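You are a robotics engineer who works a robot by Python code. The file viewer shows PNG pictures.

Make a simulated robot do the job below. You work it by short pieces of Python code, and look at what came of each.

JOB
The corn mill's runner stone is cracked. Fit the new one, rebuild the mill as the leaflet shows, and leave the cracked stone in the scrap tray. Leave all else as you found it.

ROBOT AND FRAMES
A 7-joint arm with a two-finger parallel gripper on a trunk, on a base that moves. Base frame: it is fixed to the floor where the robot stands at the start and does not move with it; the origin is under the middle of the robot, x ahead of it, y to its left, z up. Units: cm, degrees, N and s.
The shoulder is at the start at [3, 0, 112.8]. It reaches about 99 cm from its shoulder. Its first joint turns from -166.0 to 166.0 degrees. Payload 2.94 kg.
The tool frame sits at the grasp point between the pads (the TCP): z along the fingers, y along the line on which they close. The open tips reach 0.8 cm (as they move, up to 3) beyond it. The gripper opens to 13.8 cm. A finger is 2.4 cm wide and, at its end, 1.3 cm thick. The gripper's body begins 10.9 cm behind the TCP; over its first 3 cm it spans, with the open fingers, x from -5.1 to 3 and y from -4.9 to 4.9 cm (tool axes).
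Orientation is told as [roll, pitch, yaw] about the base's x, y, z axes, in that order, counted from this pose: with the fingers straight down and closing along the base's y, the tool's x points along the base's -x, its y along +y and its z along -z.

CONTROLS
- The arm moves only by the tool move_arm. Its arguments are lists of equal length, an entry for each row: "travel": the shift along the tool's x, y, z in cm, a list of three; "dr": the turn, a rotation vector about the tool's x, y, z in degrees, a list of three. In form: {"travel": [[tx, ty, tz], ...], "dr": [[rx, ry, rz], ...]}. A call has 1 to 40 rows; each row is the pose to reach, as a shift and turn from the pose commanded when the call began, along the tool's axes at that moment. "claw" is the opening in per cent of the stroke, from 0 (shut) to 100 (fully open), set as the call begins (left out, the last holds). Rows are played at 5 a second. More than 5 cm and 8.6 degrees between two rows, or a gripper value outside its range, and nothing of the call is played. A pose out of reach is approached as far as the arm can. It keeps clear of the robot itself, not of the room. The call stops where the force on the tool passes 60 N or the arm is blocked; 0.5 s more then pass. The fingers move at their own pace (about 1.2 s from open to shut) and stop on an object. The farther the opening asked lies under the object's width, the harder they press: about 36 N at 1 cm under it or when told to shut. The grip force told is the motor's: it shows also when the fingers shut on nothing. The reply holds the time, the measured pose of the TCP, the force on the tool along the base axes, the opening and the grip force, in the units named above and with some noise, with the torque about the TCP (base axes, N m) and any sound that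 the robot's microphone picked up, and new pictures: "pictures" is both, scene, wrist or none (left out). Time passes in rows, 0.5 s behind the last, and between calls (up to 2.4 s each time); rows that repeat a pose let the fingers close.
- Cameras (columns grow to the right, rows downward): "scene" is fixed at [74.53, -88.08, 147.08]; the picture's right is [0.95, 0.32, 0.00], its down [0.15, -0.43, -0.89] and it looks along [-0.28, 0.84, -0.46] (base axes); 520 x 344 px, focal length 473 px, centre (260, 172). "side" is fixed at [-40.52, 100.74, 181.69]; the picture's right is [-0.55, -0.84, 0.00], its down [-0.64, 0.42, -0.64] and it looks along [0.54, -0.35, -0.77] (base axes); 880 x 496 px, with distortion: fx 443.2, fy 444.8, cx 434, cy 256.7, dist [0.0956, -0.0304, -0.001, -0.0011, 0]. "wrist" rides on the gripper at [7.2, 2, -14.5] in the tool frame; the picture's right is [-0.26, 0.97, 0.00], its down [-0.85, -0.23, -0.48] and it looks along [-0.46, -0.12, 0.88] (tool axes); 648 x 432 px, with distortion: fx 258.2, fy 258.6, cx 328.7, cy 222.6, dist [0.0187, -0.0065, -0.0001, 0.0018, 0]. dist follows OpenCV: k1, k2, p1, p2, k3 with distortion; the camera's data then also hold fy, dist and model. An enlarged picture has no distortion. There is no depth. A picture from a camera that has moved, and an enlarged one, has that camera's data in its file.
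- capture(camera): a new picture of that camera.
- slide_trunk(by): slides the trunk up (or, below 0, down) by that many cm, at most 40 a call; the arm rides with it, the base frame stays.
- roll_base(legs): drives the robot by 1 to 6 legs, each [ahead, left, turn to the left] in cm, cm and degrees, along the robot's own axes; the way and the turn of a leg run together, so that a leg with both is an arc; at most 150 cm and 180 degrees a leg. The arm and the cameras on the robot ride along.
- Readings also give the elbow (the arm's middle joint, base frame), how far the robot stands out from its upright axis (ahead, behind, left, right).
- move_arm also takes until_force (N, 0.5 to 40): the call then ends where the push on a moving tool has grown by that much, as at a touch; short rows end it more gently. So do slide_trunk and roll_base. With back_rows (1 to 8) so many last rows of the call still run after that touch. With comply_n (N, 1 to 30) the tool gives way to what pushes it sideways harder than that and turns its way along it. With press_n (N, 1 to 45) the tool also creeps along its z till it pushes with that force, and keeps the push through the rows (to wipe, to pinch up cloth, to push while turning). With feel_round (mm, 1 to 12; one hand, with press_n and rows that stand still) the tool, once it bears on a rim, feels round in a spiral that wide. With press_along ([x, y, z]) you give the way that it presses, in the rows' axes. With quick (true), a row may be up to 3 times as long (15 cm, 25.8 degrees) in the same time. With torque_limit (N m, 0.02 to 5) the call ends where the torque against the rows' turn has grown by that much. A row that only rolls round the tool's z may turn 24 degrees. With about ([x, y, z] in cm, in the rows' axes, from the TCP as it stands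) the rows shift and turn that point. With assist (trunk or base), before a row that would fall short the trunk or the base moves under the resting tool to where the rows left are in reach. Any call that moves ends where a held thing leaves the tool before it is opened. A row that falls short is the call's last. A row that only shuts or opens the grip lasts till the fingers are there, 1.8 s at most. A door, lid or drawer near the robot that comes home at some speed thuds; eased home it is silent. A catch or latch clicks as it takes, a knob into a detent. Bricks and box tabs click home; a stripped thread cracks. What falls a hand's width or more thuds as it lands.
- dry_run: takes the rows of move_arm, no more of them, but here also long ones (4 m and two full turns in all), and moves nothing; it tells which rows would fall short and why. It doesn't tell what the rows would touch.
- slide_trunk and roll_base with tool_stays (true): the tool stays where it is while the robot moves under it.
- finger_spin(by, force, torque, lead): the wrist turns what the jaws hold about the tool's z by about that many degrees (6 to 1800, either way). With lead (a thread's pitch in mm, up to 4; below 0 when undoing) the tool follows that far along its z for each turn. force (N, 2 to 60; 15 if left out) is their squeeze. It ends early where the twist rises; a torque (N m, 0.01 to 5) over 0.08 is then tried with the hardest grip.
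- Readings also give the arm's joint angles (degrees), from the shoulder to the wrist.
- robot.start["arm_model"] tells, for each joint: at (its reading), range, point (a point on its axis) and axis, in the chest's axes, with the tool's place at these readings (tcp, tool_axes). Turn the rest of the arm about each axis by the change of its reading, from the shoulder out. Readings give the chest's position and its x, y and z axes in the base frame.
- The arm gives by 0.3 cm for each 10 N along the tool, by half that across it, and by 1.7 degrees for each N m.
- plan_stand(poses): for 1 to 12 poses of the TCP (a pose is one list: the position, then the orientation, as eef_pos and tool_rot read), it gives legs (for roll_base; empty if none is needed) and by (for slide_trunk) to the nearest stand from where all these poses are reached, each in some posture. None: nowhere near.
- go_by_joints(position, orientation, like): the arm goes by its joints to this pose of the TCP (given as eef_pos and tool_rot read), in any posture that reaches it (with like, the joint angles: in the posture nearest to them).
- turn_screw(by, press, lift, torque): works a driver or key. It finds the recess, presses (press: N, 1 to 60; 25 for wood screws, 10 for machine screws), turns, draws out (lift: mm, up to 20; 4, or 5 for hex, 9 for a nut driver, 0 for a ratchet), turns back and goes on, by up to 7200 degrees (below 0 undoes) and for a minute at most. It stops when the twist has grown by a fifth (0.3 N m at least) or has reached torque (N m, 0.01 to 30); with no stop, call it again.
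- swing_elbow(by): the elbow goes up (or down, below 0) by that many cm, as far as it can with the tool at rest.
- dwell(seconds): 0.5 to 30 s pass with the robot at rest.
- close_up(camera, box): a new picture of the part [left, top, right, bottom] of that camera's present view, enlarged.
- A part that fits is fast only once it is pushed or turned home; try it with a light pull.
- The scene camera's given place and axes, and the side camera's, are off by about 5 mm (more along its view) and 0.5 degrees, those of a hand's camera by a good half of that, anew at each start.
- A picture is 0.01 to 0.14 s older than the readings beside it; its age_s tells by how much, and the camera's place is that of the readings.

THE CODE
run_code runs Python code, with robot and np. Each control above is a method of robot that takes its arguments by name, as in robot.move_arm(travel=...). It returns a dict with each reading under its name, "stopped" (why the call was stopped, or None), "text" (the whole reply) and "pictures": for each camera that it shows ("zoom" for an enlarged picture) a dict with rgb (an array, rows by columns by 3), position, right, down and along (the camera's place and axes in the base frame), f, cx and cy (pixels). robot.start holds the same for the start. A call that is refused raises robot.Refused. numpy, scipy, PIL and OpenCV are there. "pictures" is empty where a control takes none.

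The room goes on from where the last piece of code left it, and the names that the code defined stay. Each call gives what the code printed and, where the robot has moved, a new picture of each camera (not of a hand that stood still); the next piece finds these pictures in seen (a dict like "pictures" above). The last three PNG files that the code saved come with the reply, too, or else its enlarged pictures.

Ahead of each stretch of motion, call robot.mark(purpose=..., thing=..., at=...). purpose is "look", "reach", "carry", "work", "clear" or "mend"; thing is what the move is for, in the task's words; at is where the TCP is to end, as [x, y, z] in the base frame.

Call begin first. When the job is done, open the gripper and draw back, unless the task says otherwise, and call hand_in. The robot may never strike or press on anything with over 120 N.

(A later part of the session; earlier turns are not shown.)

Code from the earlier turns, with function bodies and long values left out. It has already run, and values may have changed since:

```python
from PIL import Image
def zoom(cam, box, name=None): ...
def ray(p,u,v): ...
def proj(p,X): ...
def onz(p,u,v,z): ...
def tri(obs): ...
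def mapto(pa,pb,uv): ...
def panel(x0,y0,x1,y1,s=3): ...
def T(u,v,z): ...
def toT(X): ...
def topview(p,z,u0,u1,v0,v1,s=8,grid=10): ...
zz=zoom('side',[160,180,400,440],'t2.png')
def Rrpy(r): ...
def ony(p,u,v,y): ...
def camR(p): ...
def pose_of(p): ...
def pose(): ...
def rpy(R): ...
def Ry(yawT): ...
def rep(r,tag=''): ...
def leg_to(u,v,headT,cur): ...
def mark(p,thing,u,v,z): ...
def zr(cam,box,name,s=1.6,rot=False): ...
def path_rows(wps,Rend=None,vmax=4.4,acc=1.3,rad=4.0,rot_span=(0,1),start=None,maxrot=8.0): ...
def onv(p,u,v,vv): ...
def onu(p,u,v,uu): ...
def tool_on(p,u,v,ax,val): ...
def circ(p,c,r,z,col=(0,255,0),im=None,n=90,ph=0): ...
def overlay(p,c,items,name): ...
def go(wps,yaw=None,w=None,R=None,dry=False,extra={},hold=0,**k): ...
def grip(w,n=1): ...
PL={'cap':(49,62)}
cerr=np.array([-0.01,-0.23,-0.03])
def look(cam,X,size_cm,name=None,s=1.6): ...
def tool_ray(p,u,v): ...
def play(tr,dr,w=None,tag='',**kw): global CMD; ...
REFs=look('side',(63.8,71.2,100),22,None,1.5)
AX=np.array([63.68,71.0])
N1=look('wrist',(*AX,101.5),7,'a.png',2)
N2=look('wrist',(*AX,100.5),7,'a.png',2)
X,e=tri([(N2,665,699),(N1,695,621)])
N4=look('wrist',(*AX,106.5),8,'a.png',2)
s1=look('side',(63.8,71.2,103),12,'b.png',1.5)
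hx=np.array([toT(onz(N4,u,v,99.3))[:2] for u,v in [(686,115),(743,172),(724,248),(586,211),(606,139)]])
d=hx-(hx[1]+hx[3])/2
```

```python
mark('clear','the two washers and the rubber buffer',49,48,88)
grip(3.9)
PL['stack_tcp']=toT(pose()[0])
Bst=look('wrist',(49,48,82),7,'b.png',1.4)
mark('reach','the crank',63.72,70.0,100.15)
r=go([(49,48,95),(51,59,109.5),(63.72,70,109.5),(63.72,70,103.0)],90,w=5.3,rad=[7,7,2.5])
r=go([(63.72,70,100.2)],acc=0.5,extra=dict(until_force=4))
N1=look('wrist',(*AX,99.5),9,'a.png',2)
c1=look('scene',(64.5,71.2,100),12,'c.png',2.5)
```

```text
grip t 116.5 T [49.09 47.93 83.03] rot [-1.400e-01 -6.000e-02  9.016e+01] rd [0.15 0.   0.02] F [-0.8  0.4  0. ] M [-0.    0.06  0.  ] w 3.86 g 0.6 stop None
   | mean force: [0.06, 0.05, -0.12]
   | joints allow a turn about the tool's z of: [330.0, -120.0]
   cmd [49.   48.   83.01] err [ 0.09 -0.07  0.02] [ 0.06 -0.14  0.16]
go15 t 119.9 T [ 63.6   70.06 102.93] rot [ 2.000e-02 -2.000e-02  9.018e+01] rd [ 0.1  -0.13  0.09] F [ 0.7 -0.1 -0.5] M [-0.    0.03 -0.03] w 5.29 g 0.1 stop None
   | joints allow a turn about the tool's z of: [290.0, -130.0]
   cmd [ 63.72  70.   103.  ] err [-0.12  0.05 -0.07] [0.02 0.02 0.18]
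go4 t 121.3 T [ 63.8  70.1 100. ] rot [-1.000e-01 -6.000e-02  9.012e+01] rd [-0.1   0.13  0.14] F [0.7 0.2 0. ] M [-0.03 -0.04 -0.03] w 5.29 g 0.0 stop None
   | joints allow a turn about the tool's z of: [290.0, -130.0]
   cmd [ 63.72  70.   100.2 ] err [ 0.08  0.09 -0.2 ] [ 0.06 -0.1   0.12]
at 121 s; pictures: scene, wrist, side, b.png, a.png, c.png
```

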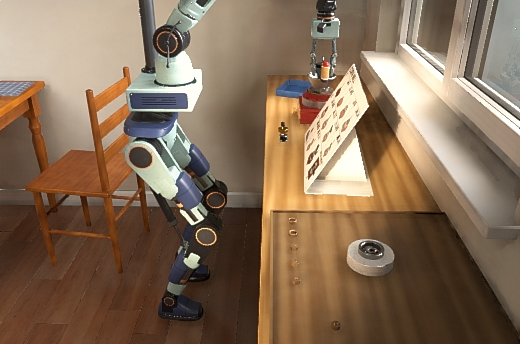

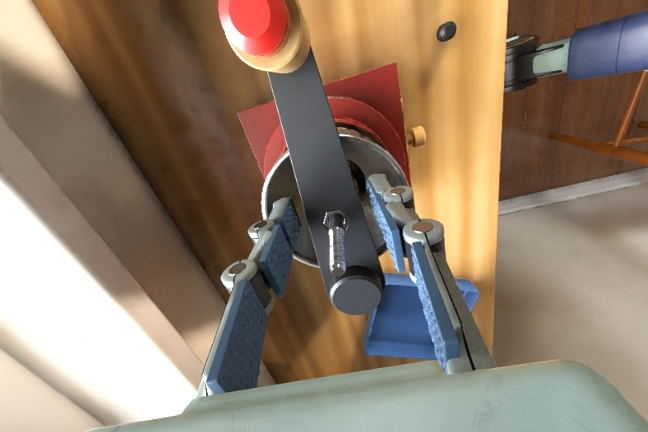

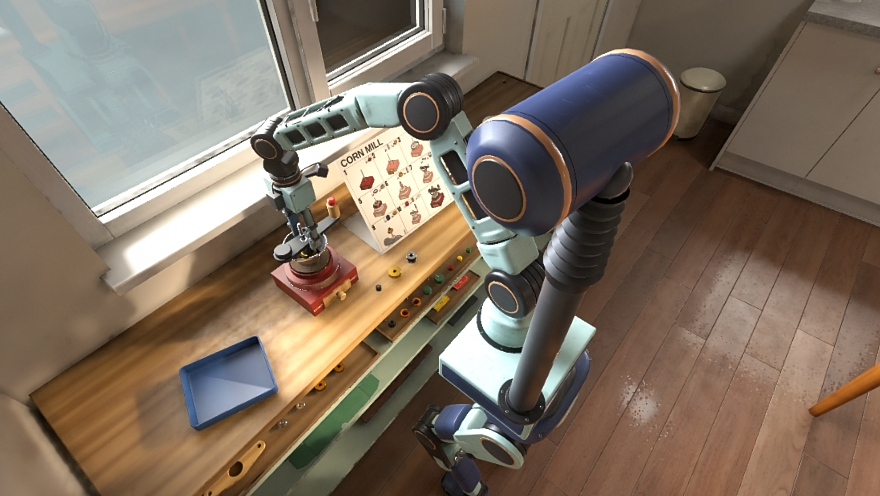

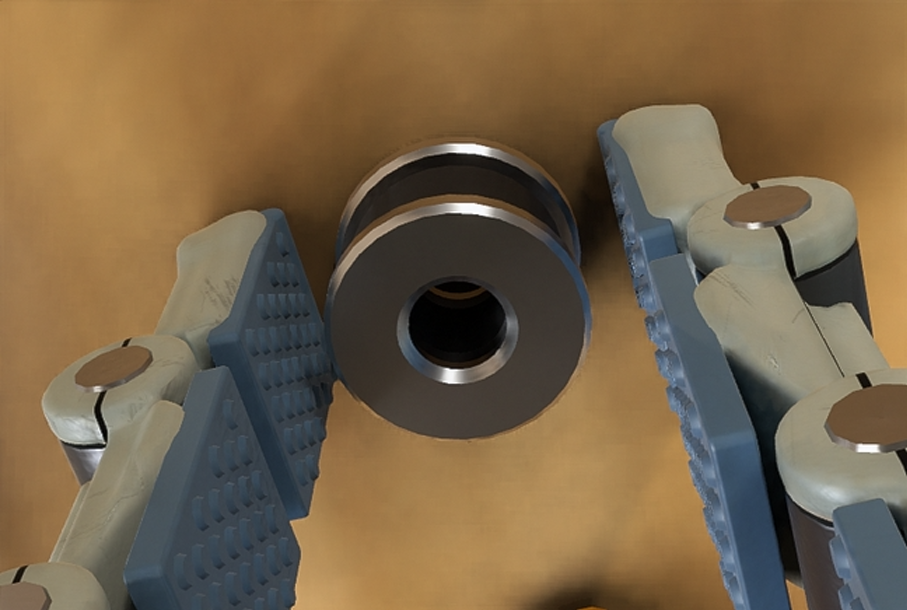

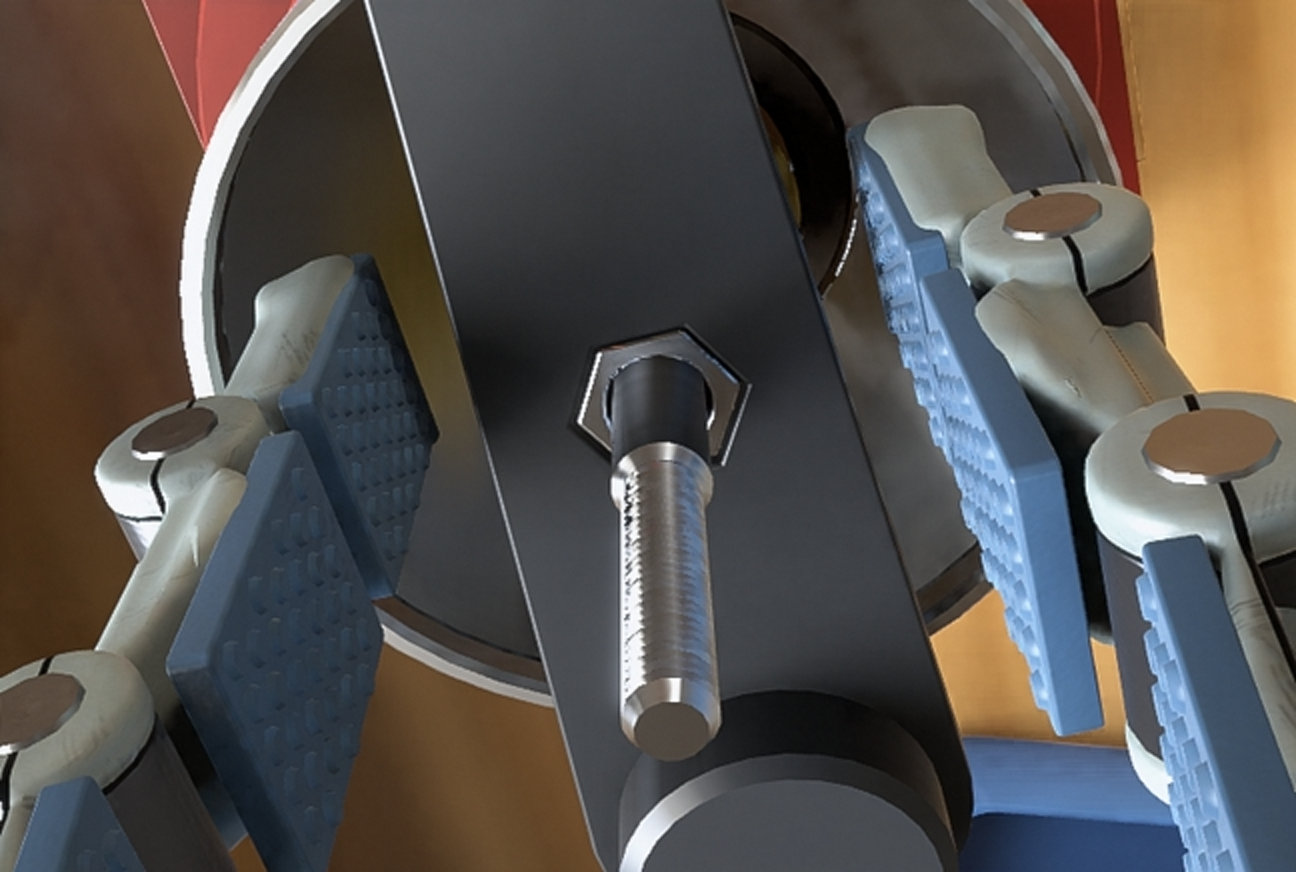

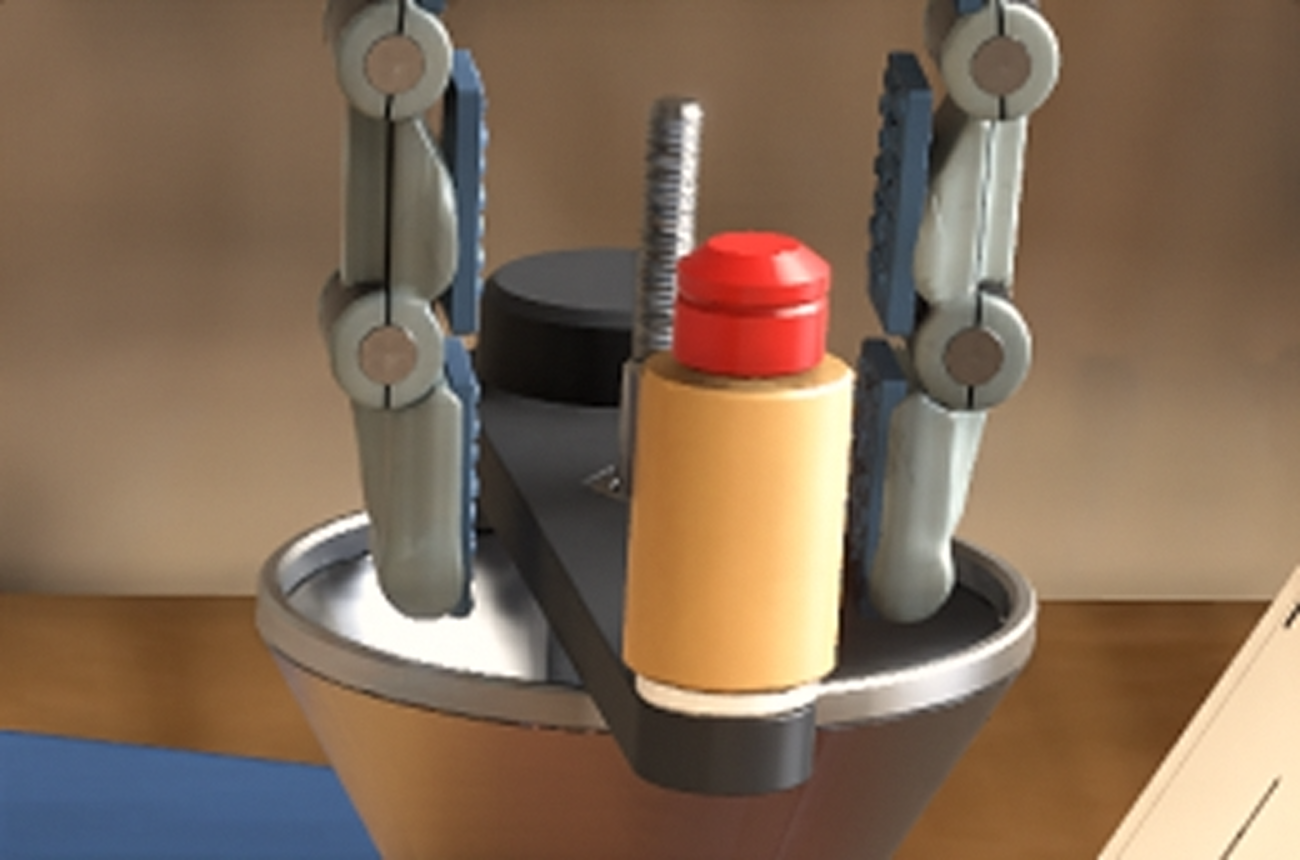

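```python
print(toT(onz(N1,671,731,104.63)),toT(onz(N1,660,405,99.25)))
r=go([(63.70,70,100.55)],w=4.7)
r=grip(0)
CR0=look('wrist',(*AX,99.5),9,'b.png',2)
mark('carry','the crank',48.5,83,83)
r=go([(63.70,70,103.0)],acc=0.3,vmax=0.7,extra=dict(until_force=14))
CR1=look('wrist',(*AX,101.5),9,'a.png',2)
c1=look('scene',(64.5,71.2,101),14,'c.png',2.5)
```

```text
[ 63.75163512  70.78602919 104.63      ] [63.72600002 70.85352194 99.25      ]
go1 t 122.0 T [ 63.73  70.08 100.39] rot [-9.000e-02 -0.000e+00  9.011e+01] rd [ 0.11 -0.07  0.01] F [-0.1  0.3  0. ] M [ 0.01  0.04 -0.03] w 4.66 g 0.0 stop None
   | joints allow a turn about the tool's z of: [290.0, -130.0]
   cmd [ 63.7   70.   100.55] err [ 0.03  0.08 -0.16] [ 0.   -0.09  0.11]
grip t 122.8 T [ 63.71  70.08 100.39] rot [-7.000e-02  1.000e-02  9.011e+01] rd [ 0.12 -0.07  0.01] F [-0.4  0.4  0.2] M [0.02 0.04 0.  ] w 3.98 g 36.2 stop None
   | mean force: [0.04, 0.14, 0.07]
   | joints allow a turn about the tool's z of: [290.0, -130.0]
   cmd [ 63.7   70.   100.55] err [ 0.01  0.08 -0.16] [-0.01 -0.07  0.11]
go5 t 124.4 T [ 63.71  70.07 103.02] rot [-9.000e-02  0.000e+00  9.014e+01] rd [0.18 0.09 0.05] F [ 0.1  0.3 -1.9] M [ 0.   -0.03 -0.02] w 3.98 g 35.7 stop None
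   | joints allow a turn about the tool's z of: [290.0, -130.0]
   cmd [ 63.7  70.  103. ] err [0.01 0.07 0.02] [-0.   -0.09  0.14]
at 124 s; pictures: scene, wrist, side, b.png, a.png, c.png
```

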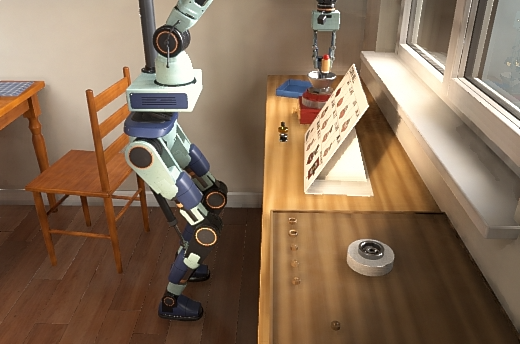

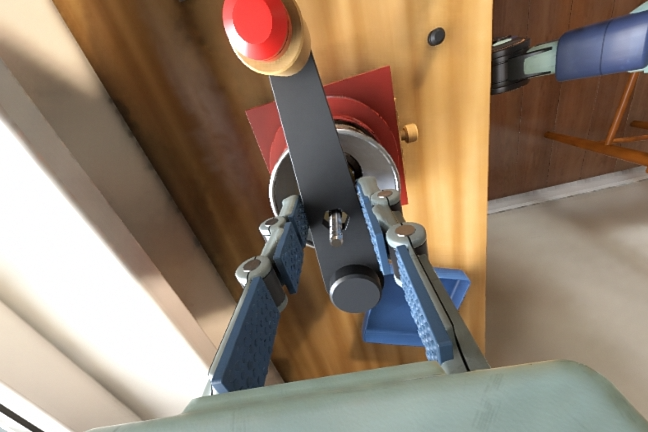

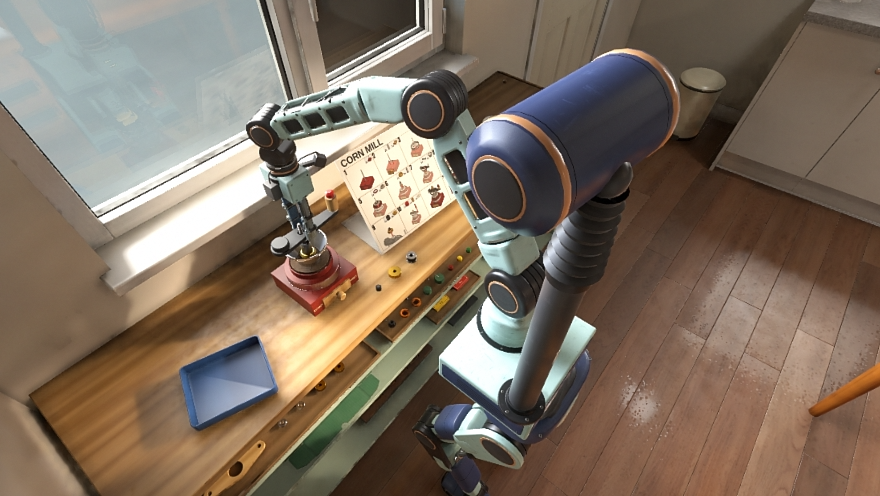

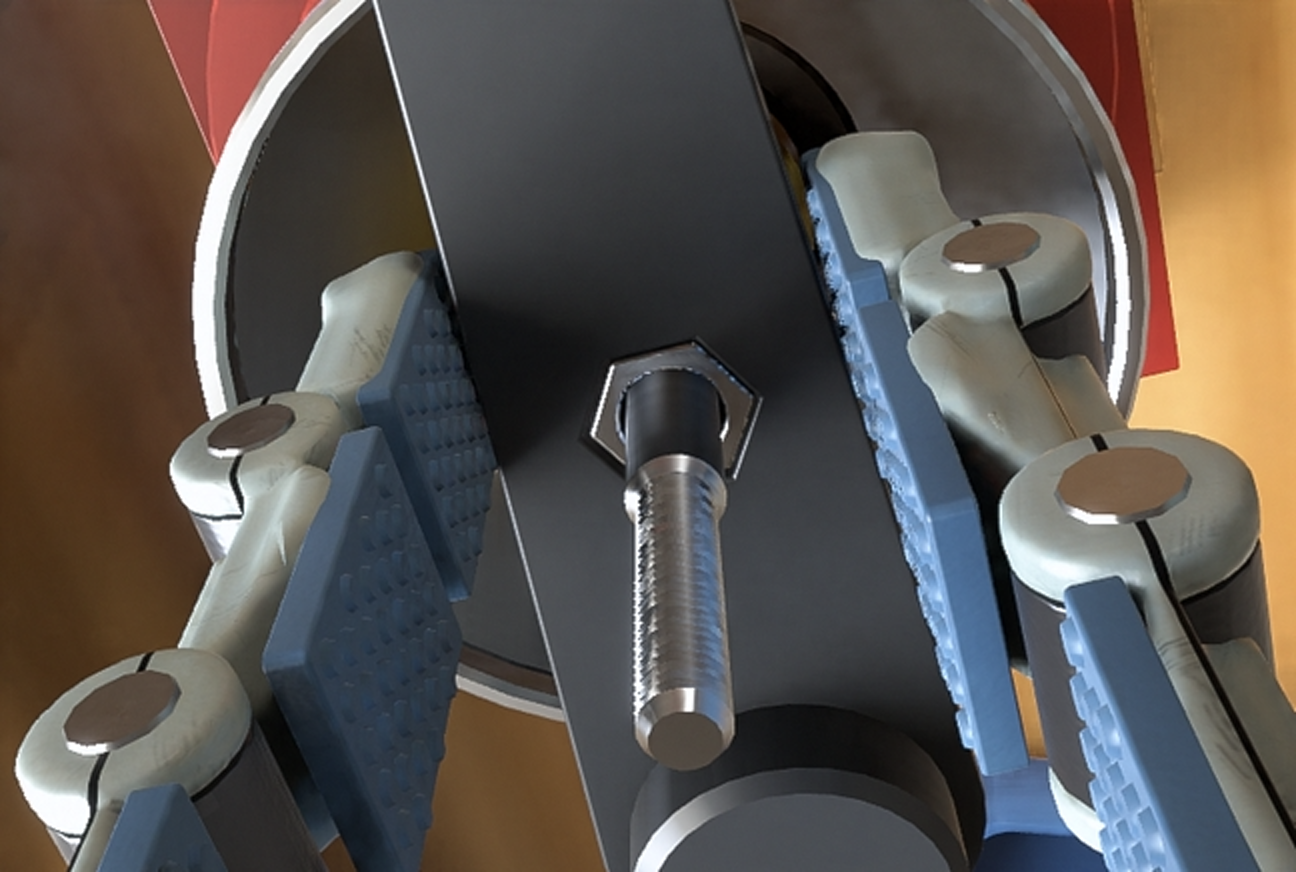

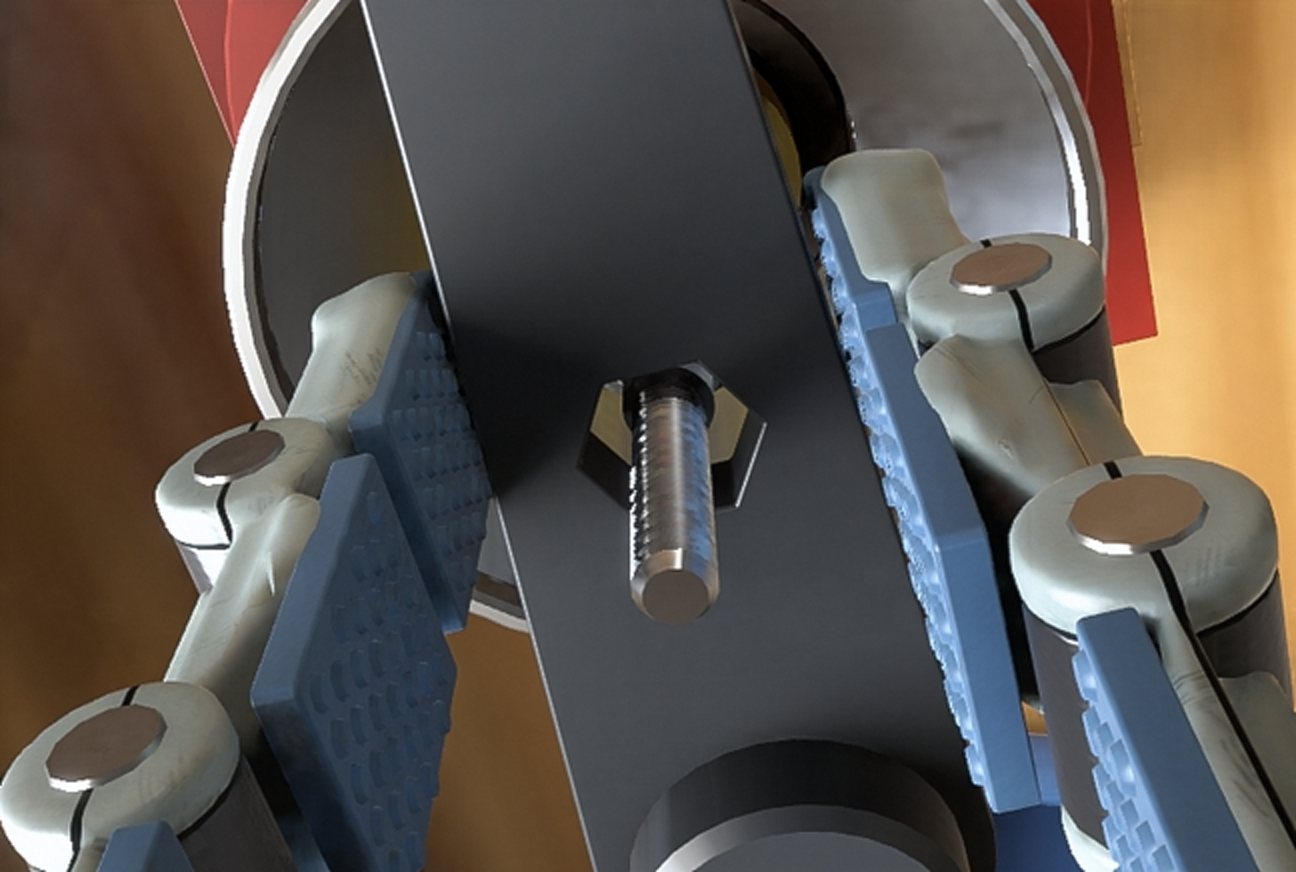

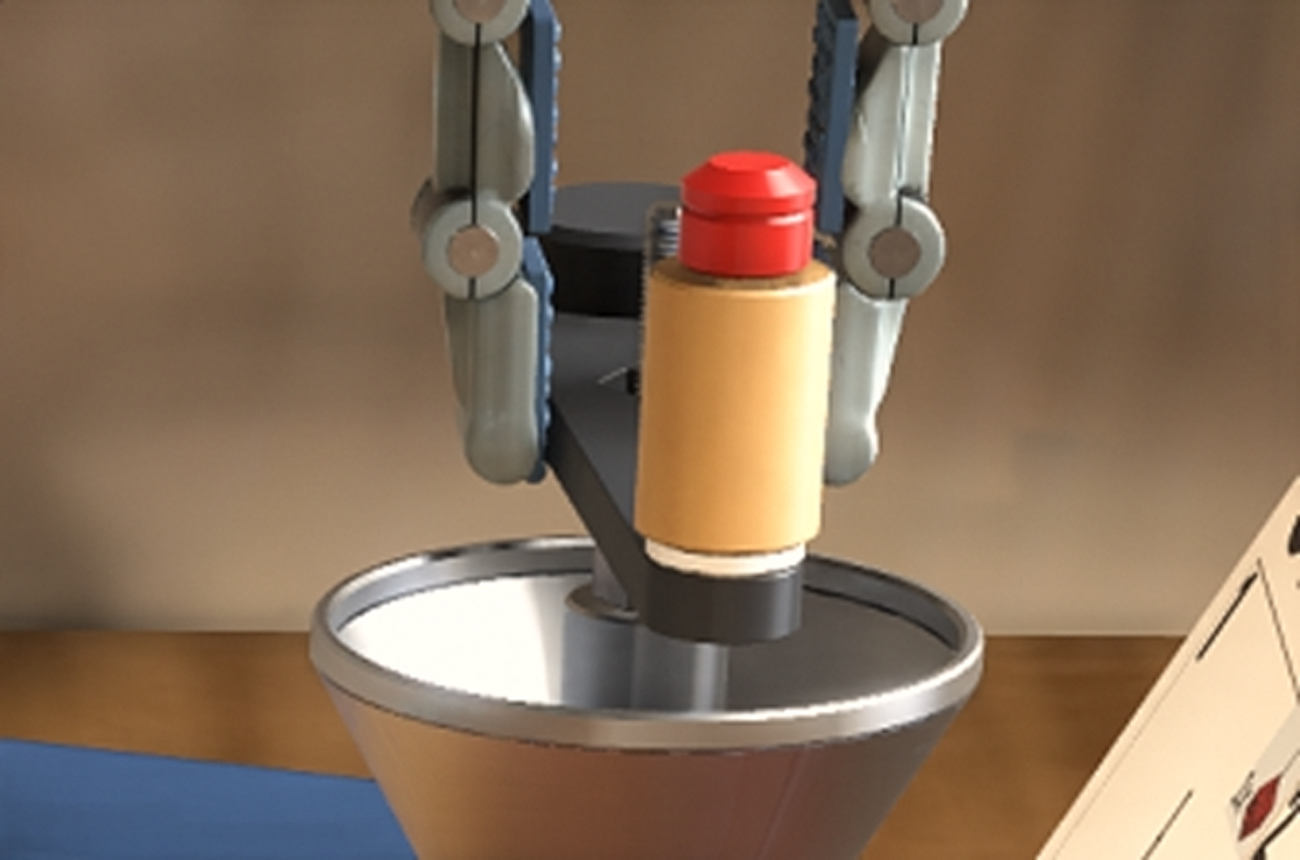

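```python
r=go([(63.70,70,110.5),(48.5,82,110),(48.5,82,84.0)],90,rad=[2.5,9],acc=0.9,vmax=3.8)
r=go([(48.5,82,82.4)],acc=0.2,vmax=0.2,extra=dict(until_force=3))
Bs=look('side',(48.5,80,82),18,'c.png',1.4)
B=look('wrist',(48.5,82.5,82),9,'b.png',1.4)
c1=look('scene',(64.5,71.2,97),16,'a.png',2.5)
```

```text
go17 t 128.2 T [48.45 82.06 84.  ] rot [ 1.000e-02 -1.500e-01  9.015e+01] rd [ 0.09 -0.09 -0.09] F [ 1.  -0.2 -2.8] M [-0.02  0.04 -0.02] w 3.98 g 35.5 stop None
   | joints allow a turn about the tool's z of: [280.0, -170.0]
   cmd [48.5 82.  84. ] err [-0.05  0.06 -0.  ] [0.15 0.01 0.15]
go9 t 130.2 T [48.56 82.03 83.  ] rot [-5.000e-02  2.000e-02  9.012e+01] rd [-0.06  0.06  0.02] F [ 0.8 -0.7 -2.8] M [-0.05  0.02  0.01] w 3.98 g 35.4 stop stopped in row 7: the force on the tool changed by as much as was asked; the commanded pose now lies on the row's line, as far along as the tool got
   | joints allow a turn about the tool's z of: [280.0, -170.0]
   | stopped in row 7: the force on the tool changed by as much as was asked; the commanded pose now lies on the row's line, as far along as the tool got
   cmd [48.5 82.  83. ] err [0.06 0.03 0.  ] [-0.02 -0.05  0.12]
at 130 s; pictures: scene, wrist, side, c.png, b.png, a.png
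```

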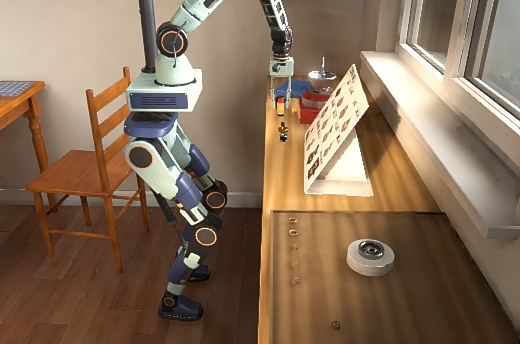

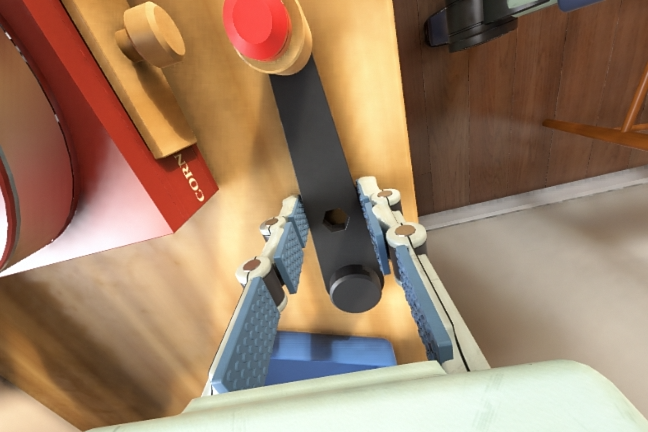

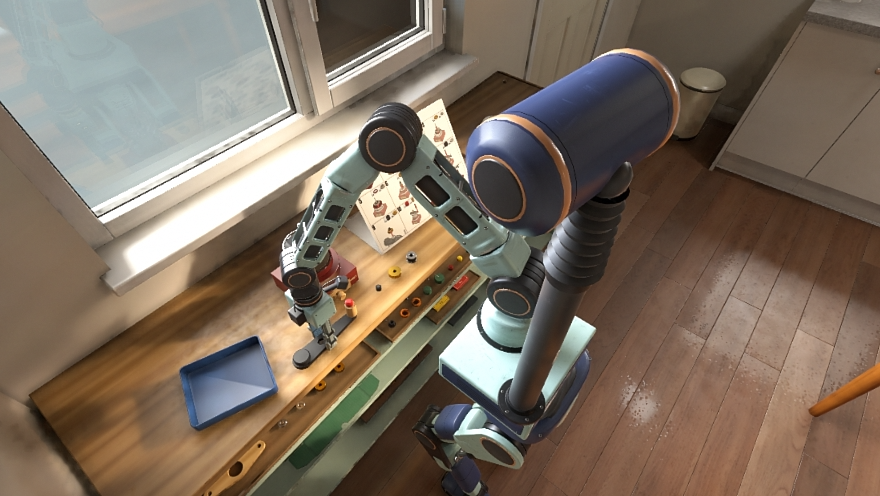

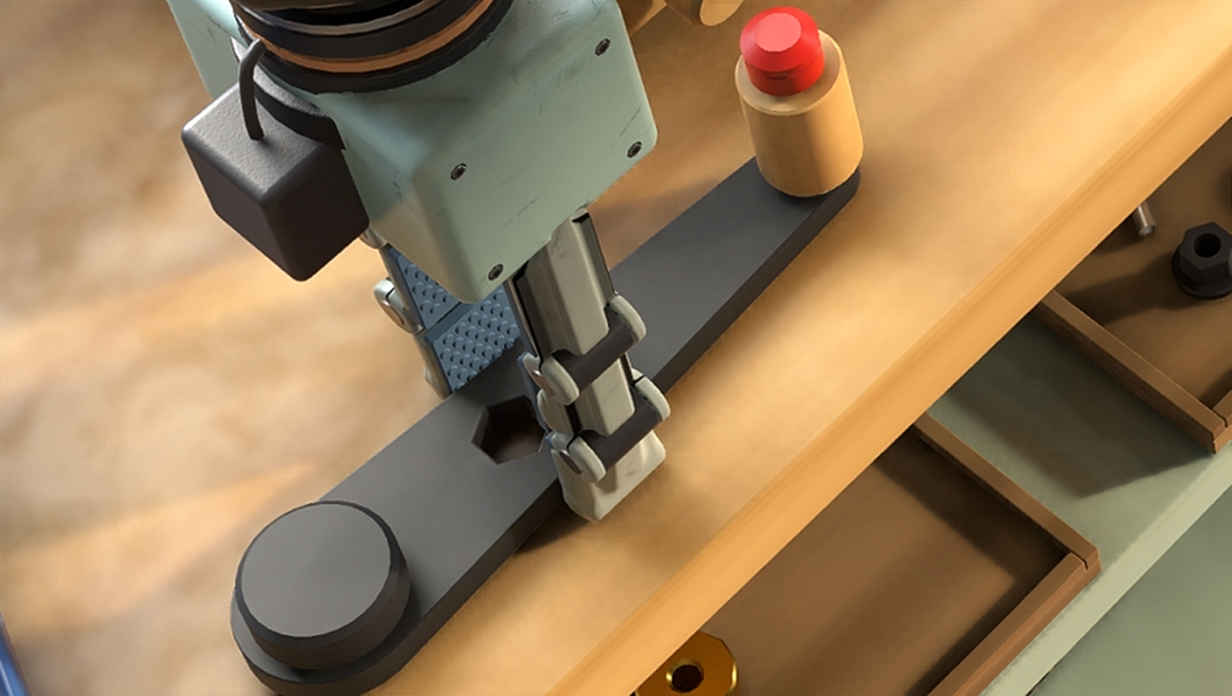

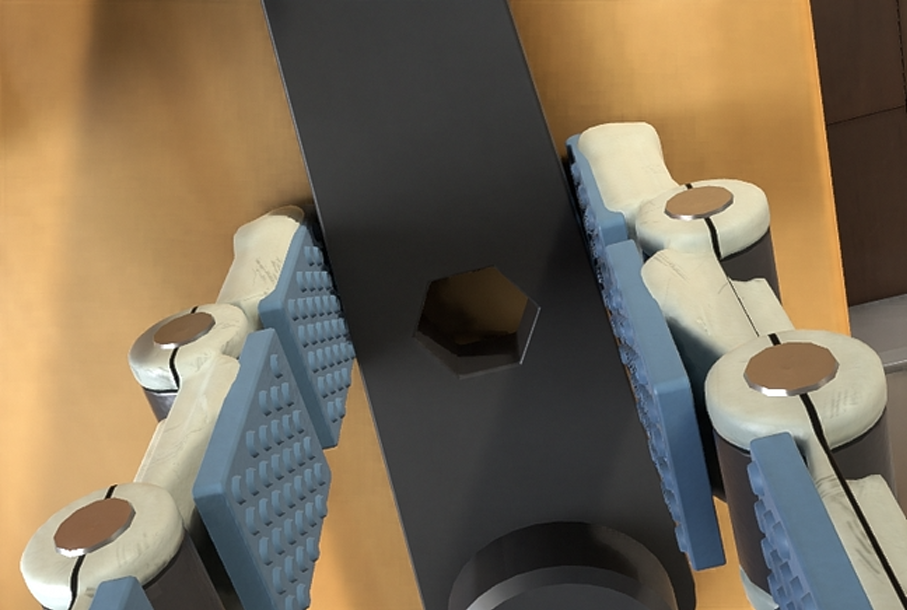

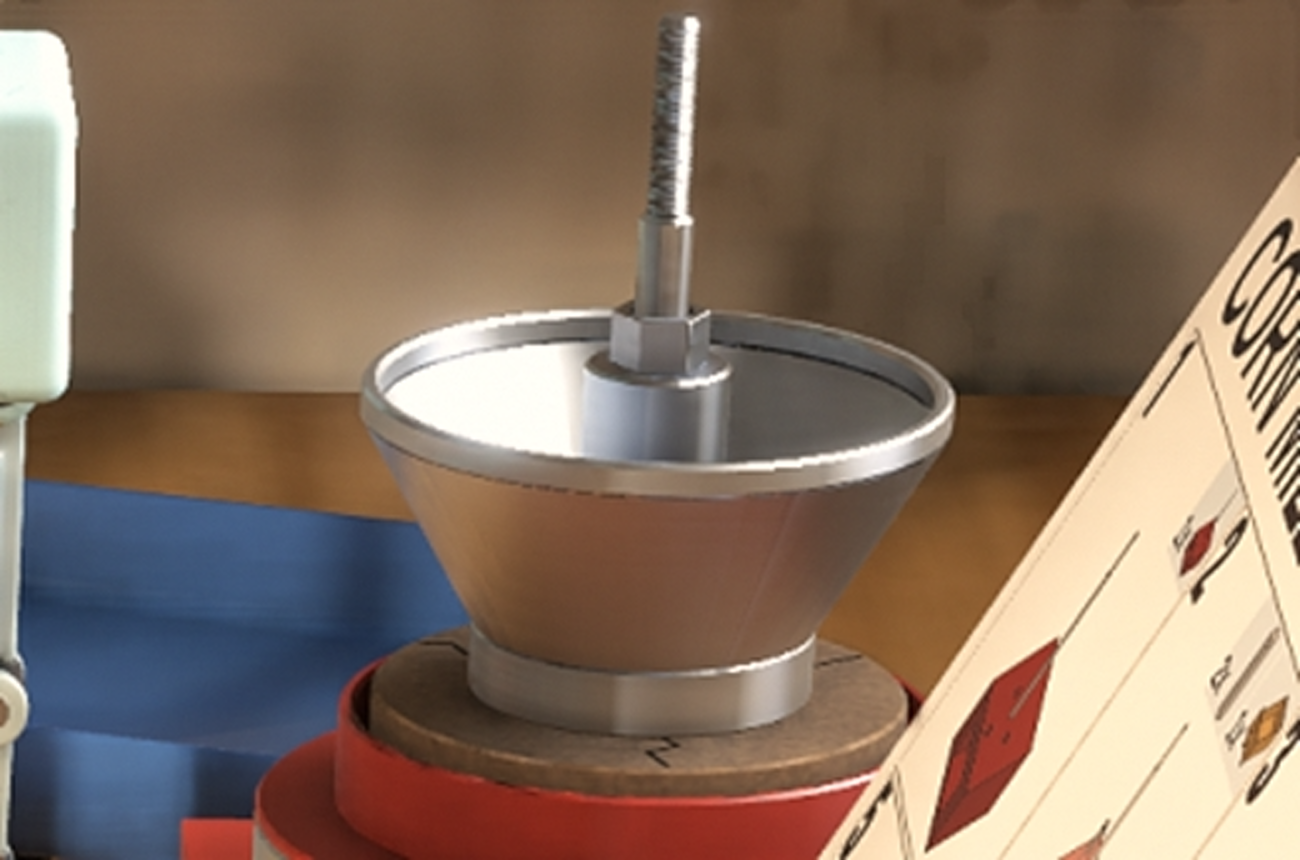

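```python
for nm,u,v,rr in [('rim top L',362,388,0),('rim bot L',362,422,0),('base front bot',640,733,3.2),('base front top',642,673,3.2),('stone front top',637,767,5.0),('red front top',632,797,5.6),('shoulder',657,379,1.3),('hex top',660,318,0.8),('shank top',667,221,0.5)]:
    print(nm,onv(c1,u,v,71.2-rr).round(2))
mark('clear','the crank',48.5,82,88)
grip(5.2)
PL['crank_tcp']=toT(pose()[0])
Bcr=look('wrist',(48.5,82.5,82),9,'b.png',1.4)
r=go([(48.5,82,90)],acc=2)
mark('reach','the hopper',63.72,71,97.1)
r=go([(48.5,82,108.5),(63.72,70.95,108.5),(63.72,70.95,101.0)],90,w=12.8,rad=[10,3])
H1=look('wrist',(*AX,97),15,'a.png',2)
c1=look('scene',(64.5,71.2,99),16,'c.png',2.5)
```

```text
rim top L [59.11 71.2  97.68]
rim bot L [59.14 71.2  97.04]
base front bot [64.31 68.   92.08]
base front top [64.27 68.   93.23]
stone front top [64.09 66.2  92.  ]
red front top [63.96 65.6  91.62]
shoulder [64.44 69.9  98.24]
hex top [64.48 70.4  99.25]
shank top [ 64.53  70.7  100.98]
grip t 130.7 T [48.57 82.04 83.  ] rot [-5.000e-02  2.000e-02  9.012e+01] rd [-0.07  0.06  0.02] F [0.3 0.3 0.3] M [ 0.   -0.02  0.02] w 5.21 g 0.1 stop None
   | mean force: [-0.02, 0.08, -0.84]
   | joints allow a turn about the tool's z of: [280.0, -170.0]
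   cmd [48.5 82.  83. ] err [0.07 0.03 0.  ] [-0.02 -0.05  0.12]
go3 t 131.7 T [48.29 81.95 90.15] rot [-2.000e-01 -3.000e-02  9.008e+01] rd [-0.05  0.06  0.01] F [-0.1 -0.8  1.2] M [-0.01 -0.01  0.01] w 5.21 g 0.0 stop None
   | joints allow a turn about the tool's z of: [280.0, -170.0]
   cmd [48.5 82.  90. ] err [-0.21 -0.05  0.15] [ 0.03 -0.19  0.08]
go12 t 134.5 T [ 63.73  71.15 101.14] rot [ 0.26 -0.2  90.24] rd [-0.02 -0.11  0.04] F [ 0.9 -0.5  0.3] M [-0.01  0.01 -0.03] w 12.76 g 0.1 stop None
   | joints allow a turn about the tool's z of: [290.0, -130.0]
   cmd [ 63.72  70.95 101.  ] err [0.01 0.2  0.14] [0.2  0.26 0.24]
at 135 s; pictures: scene, wrist, side, b.png, a.png, c.png
```

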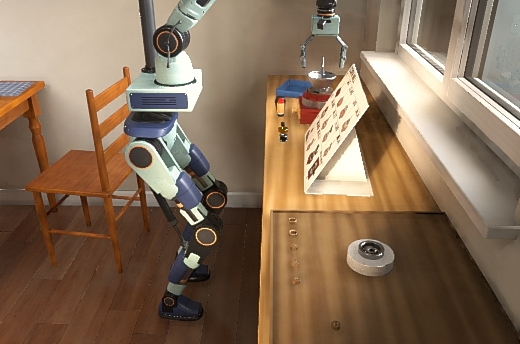

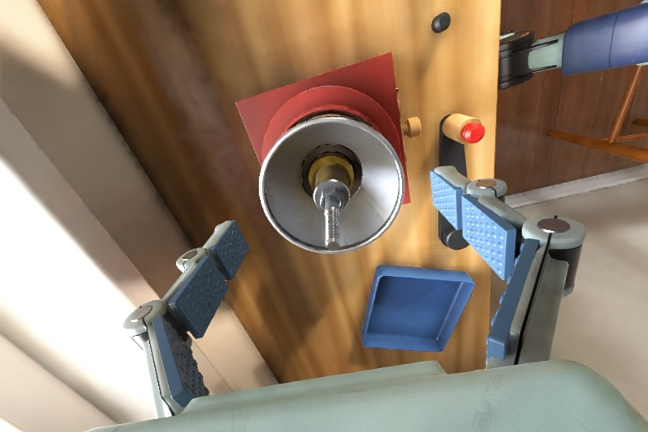

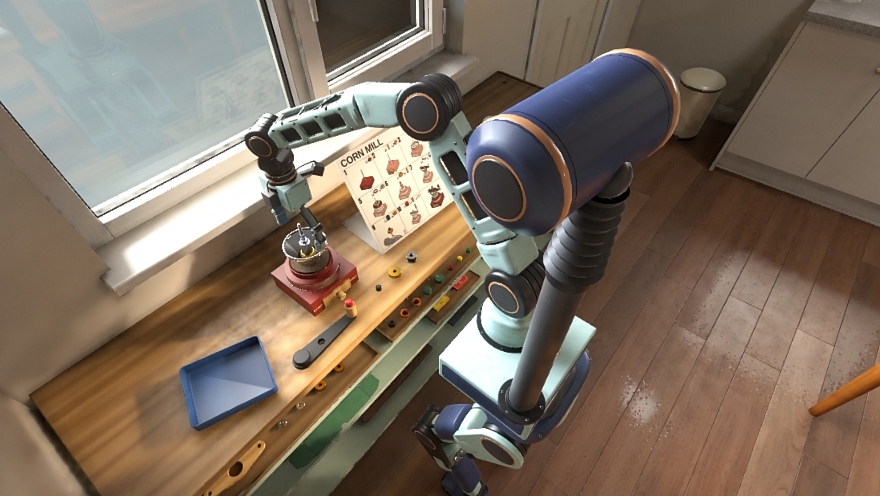

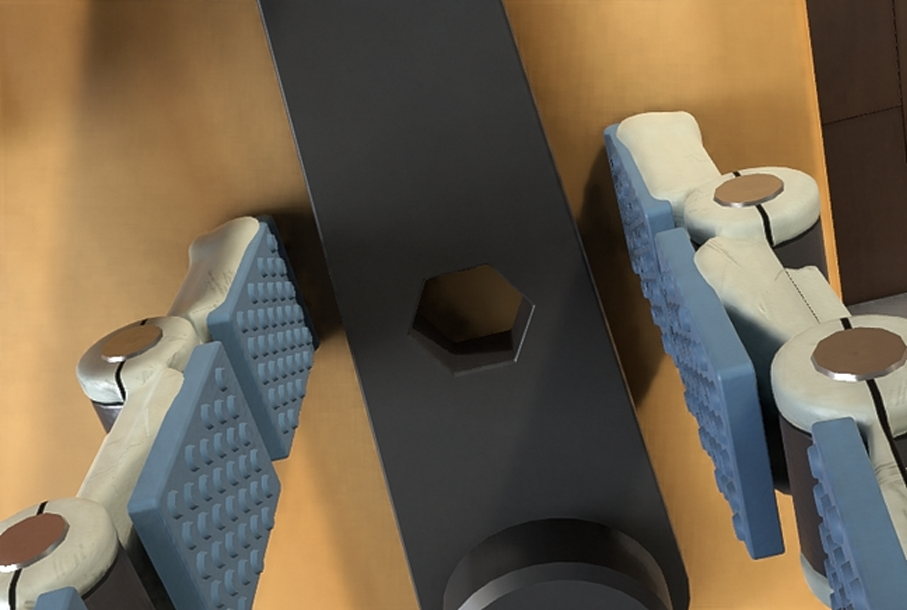

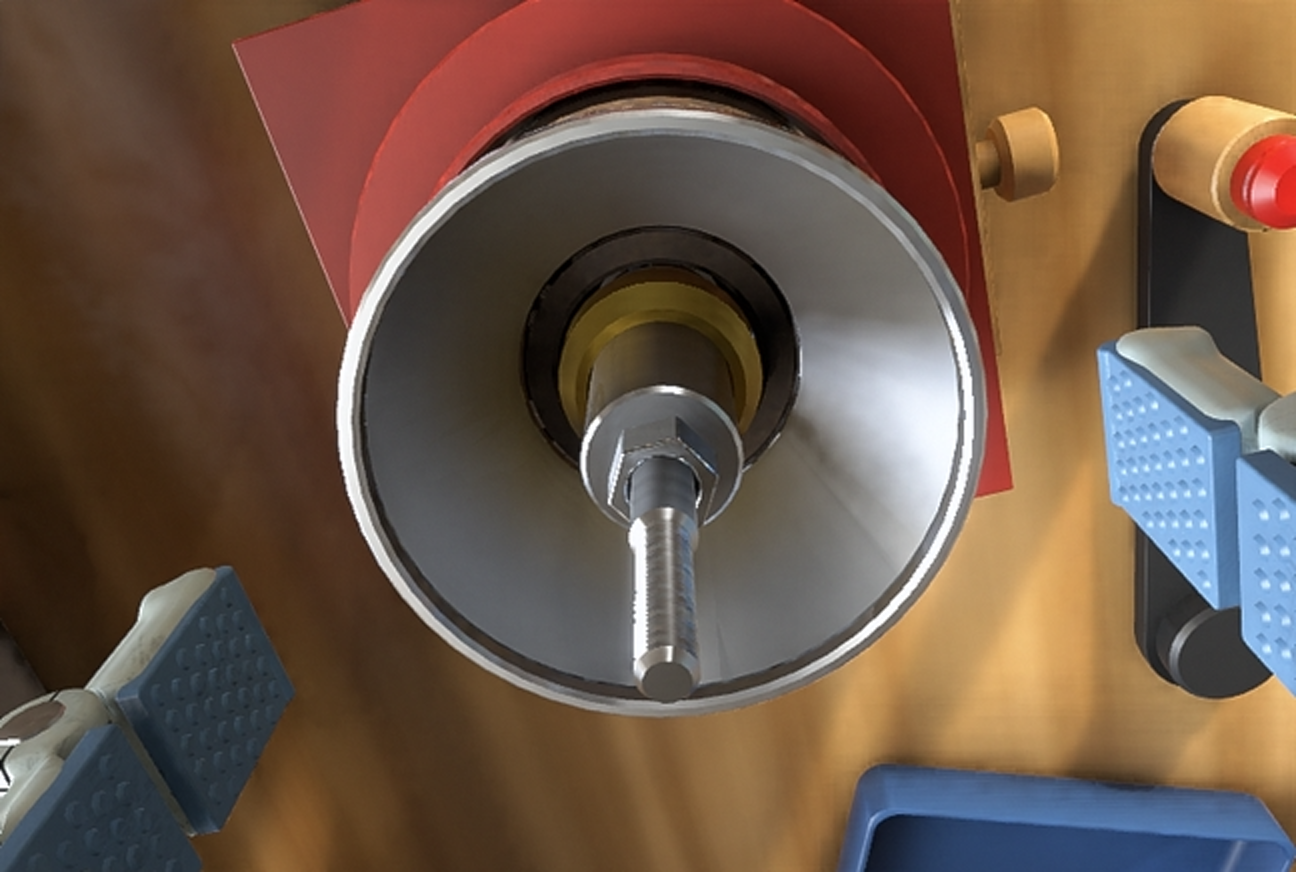

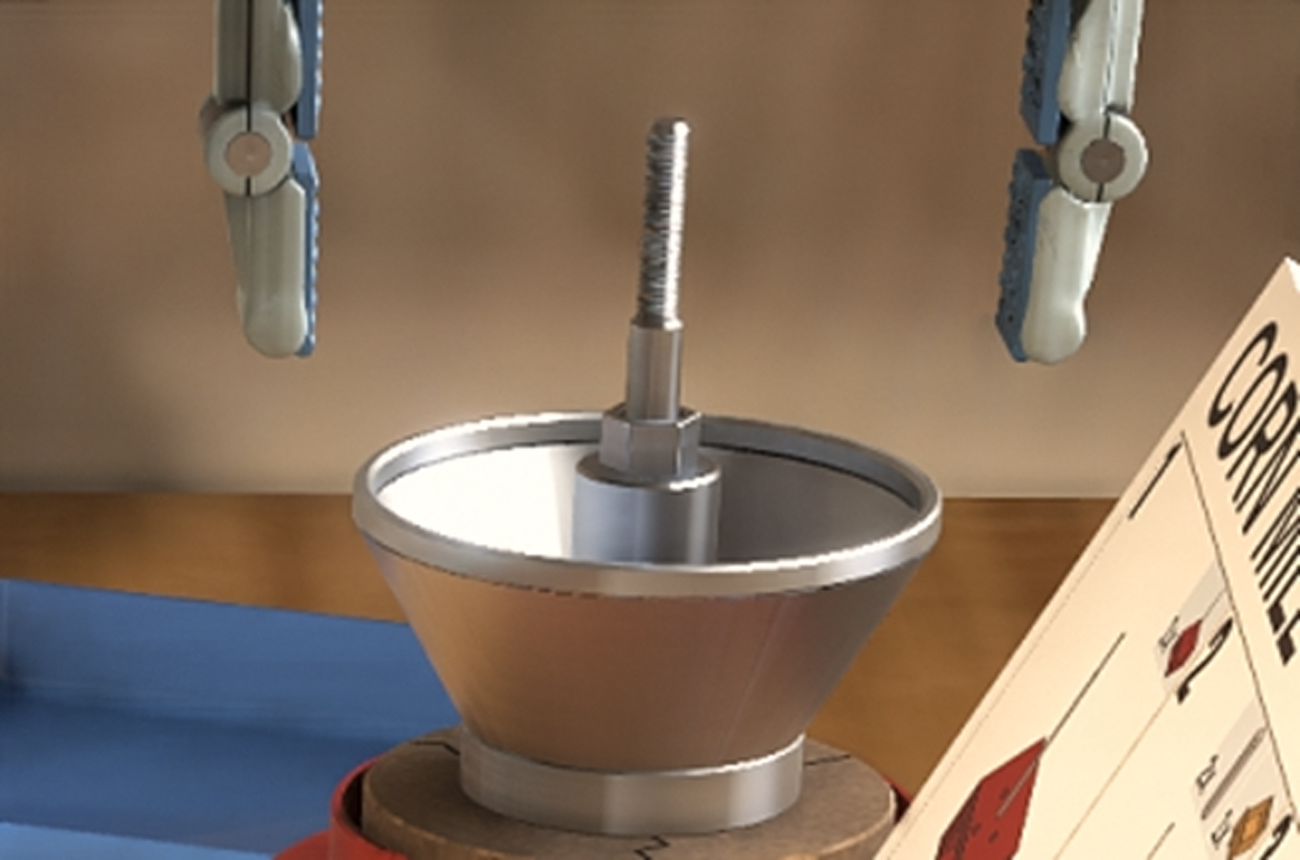

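```python
Wf=dict(seen['wrist']);Wf['position']=Wf['position']+pose_of(seen['wrist'])[1]@cerr
TR=[]
for a,b in [((378,265),(393,297)),((468,272),(431,401)),((443,351),(282,472)),((361,346),(250,359))]:
    X,e=tri([(Wf,*a),(zz,*b)]);print(toT(X).round(1),e);TR.append(toT(X))
print(np.mean(TR,0))
print('mill',toT(onz(H1,1011,489,87.1)),toT(onz(H1,234,44,87.1)),'tip',toT(onz(H1,666,680,104.63)),'finger',onv(c1,304,356,70))
r=go([(63.70,70.88,97.3)],acc=0.6,extra=dict(until_force=4))
r=grip(10.2)
HP0=look('wrist',(*AX,97),15,'a.png',2)
c1=look('scene',(64.5,71.2,99),16,'c.png',2.5)
```

```text
[61.4 91.6 82.3] [0.71, 0.71]
[46.9 97.5 81.5] [0.45, 0.45]
[ 52.5 113.9  83.4] [0.04, 0.04]
[ 67.6 108.6  83.4] [0.21, 0.21]
[ 57.09864993 102.91593659  82.64985351]
mill [55.77339866 78.8125867  87.1       ] [71.45810962 63.26903145 87.1       ] tip [ 63.74729528  71.02547115 104.63      ] finger [ 57.97133082  70.         100.53222092]
go5 t 136.6 T [63.88 70.92 97.28] rot [ 0.23 -0.21 90.07] rd [ 0.08  0.03 -0.03] F [ 0.4 -1.   0.1] M [ 0.03  0.01 -0.02] w 12.76 g 0.0 stop None
   | joints allow a turn about the tool's z of: [290.0, -130.0]
   cmd [63.7  70.88 97.3 ] err [ 0.18  0.04 -0.02] [0.21 0.23 0.07]
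grip t 137.3 T [63.84 70.92 97.31] rot [ 0.26 -0.21 90.07] rd [ 0.07  0.02 -0.03] F [-0.4 -0.4  0.5] M [ 0.01  0.02 -0.04] w 10.87 g 23.2 stop None
   | mean force: [-0.05, -0.21, 0.25]
   | joints allow a turn about the tool's z of: [290.0, -130.0]
   cmd [63.7  70.88 97.3 ] err [0.14 0.04 0.01] [0.21 0.26 0.07]
at 137 s; pictures: scene, wrist, side, a.png, c.png
```

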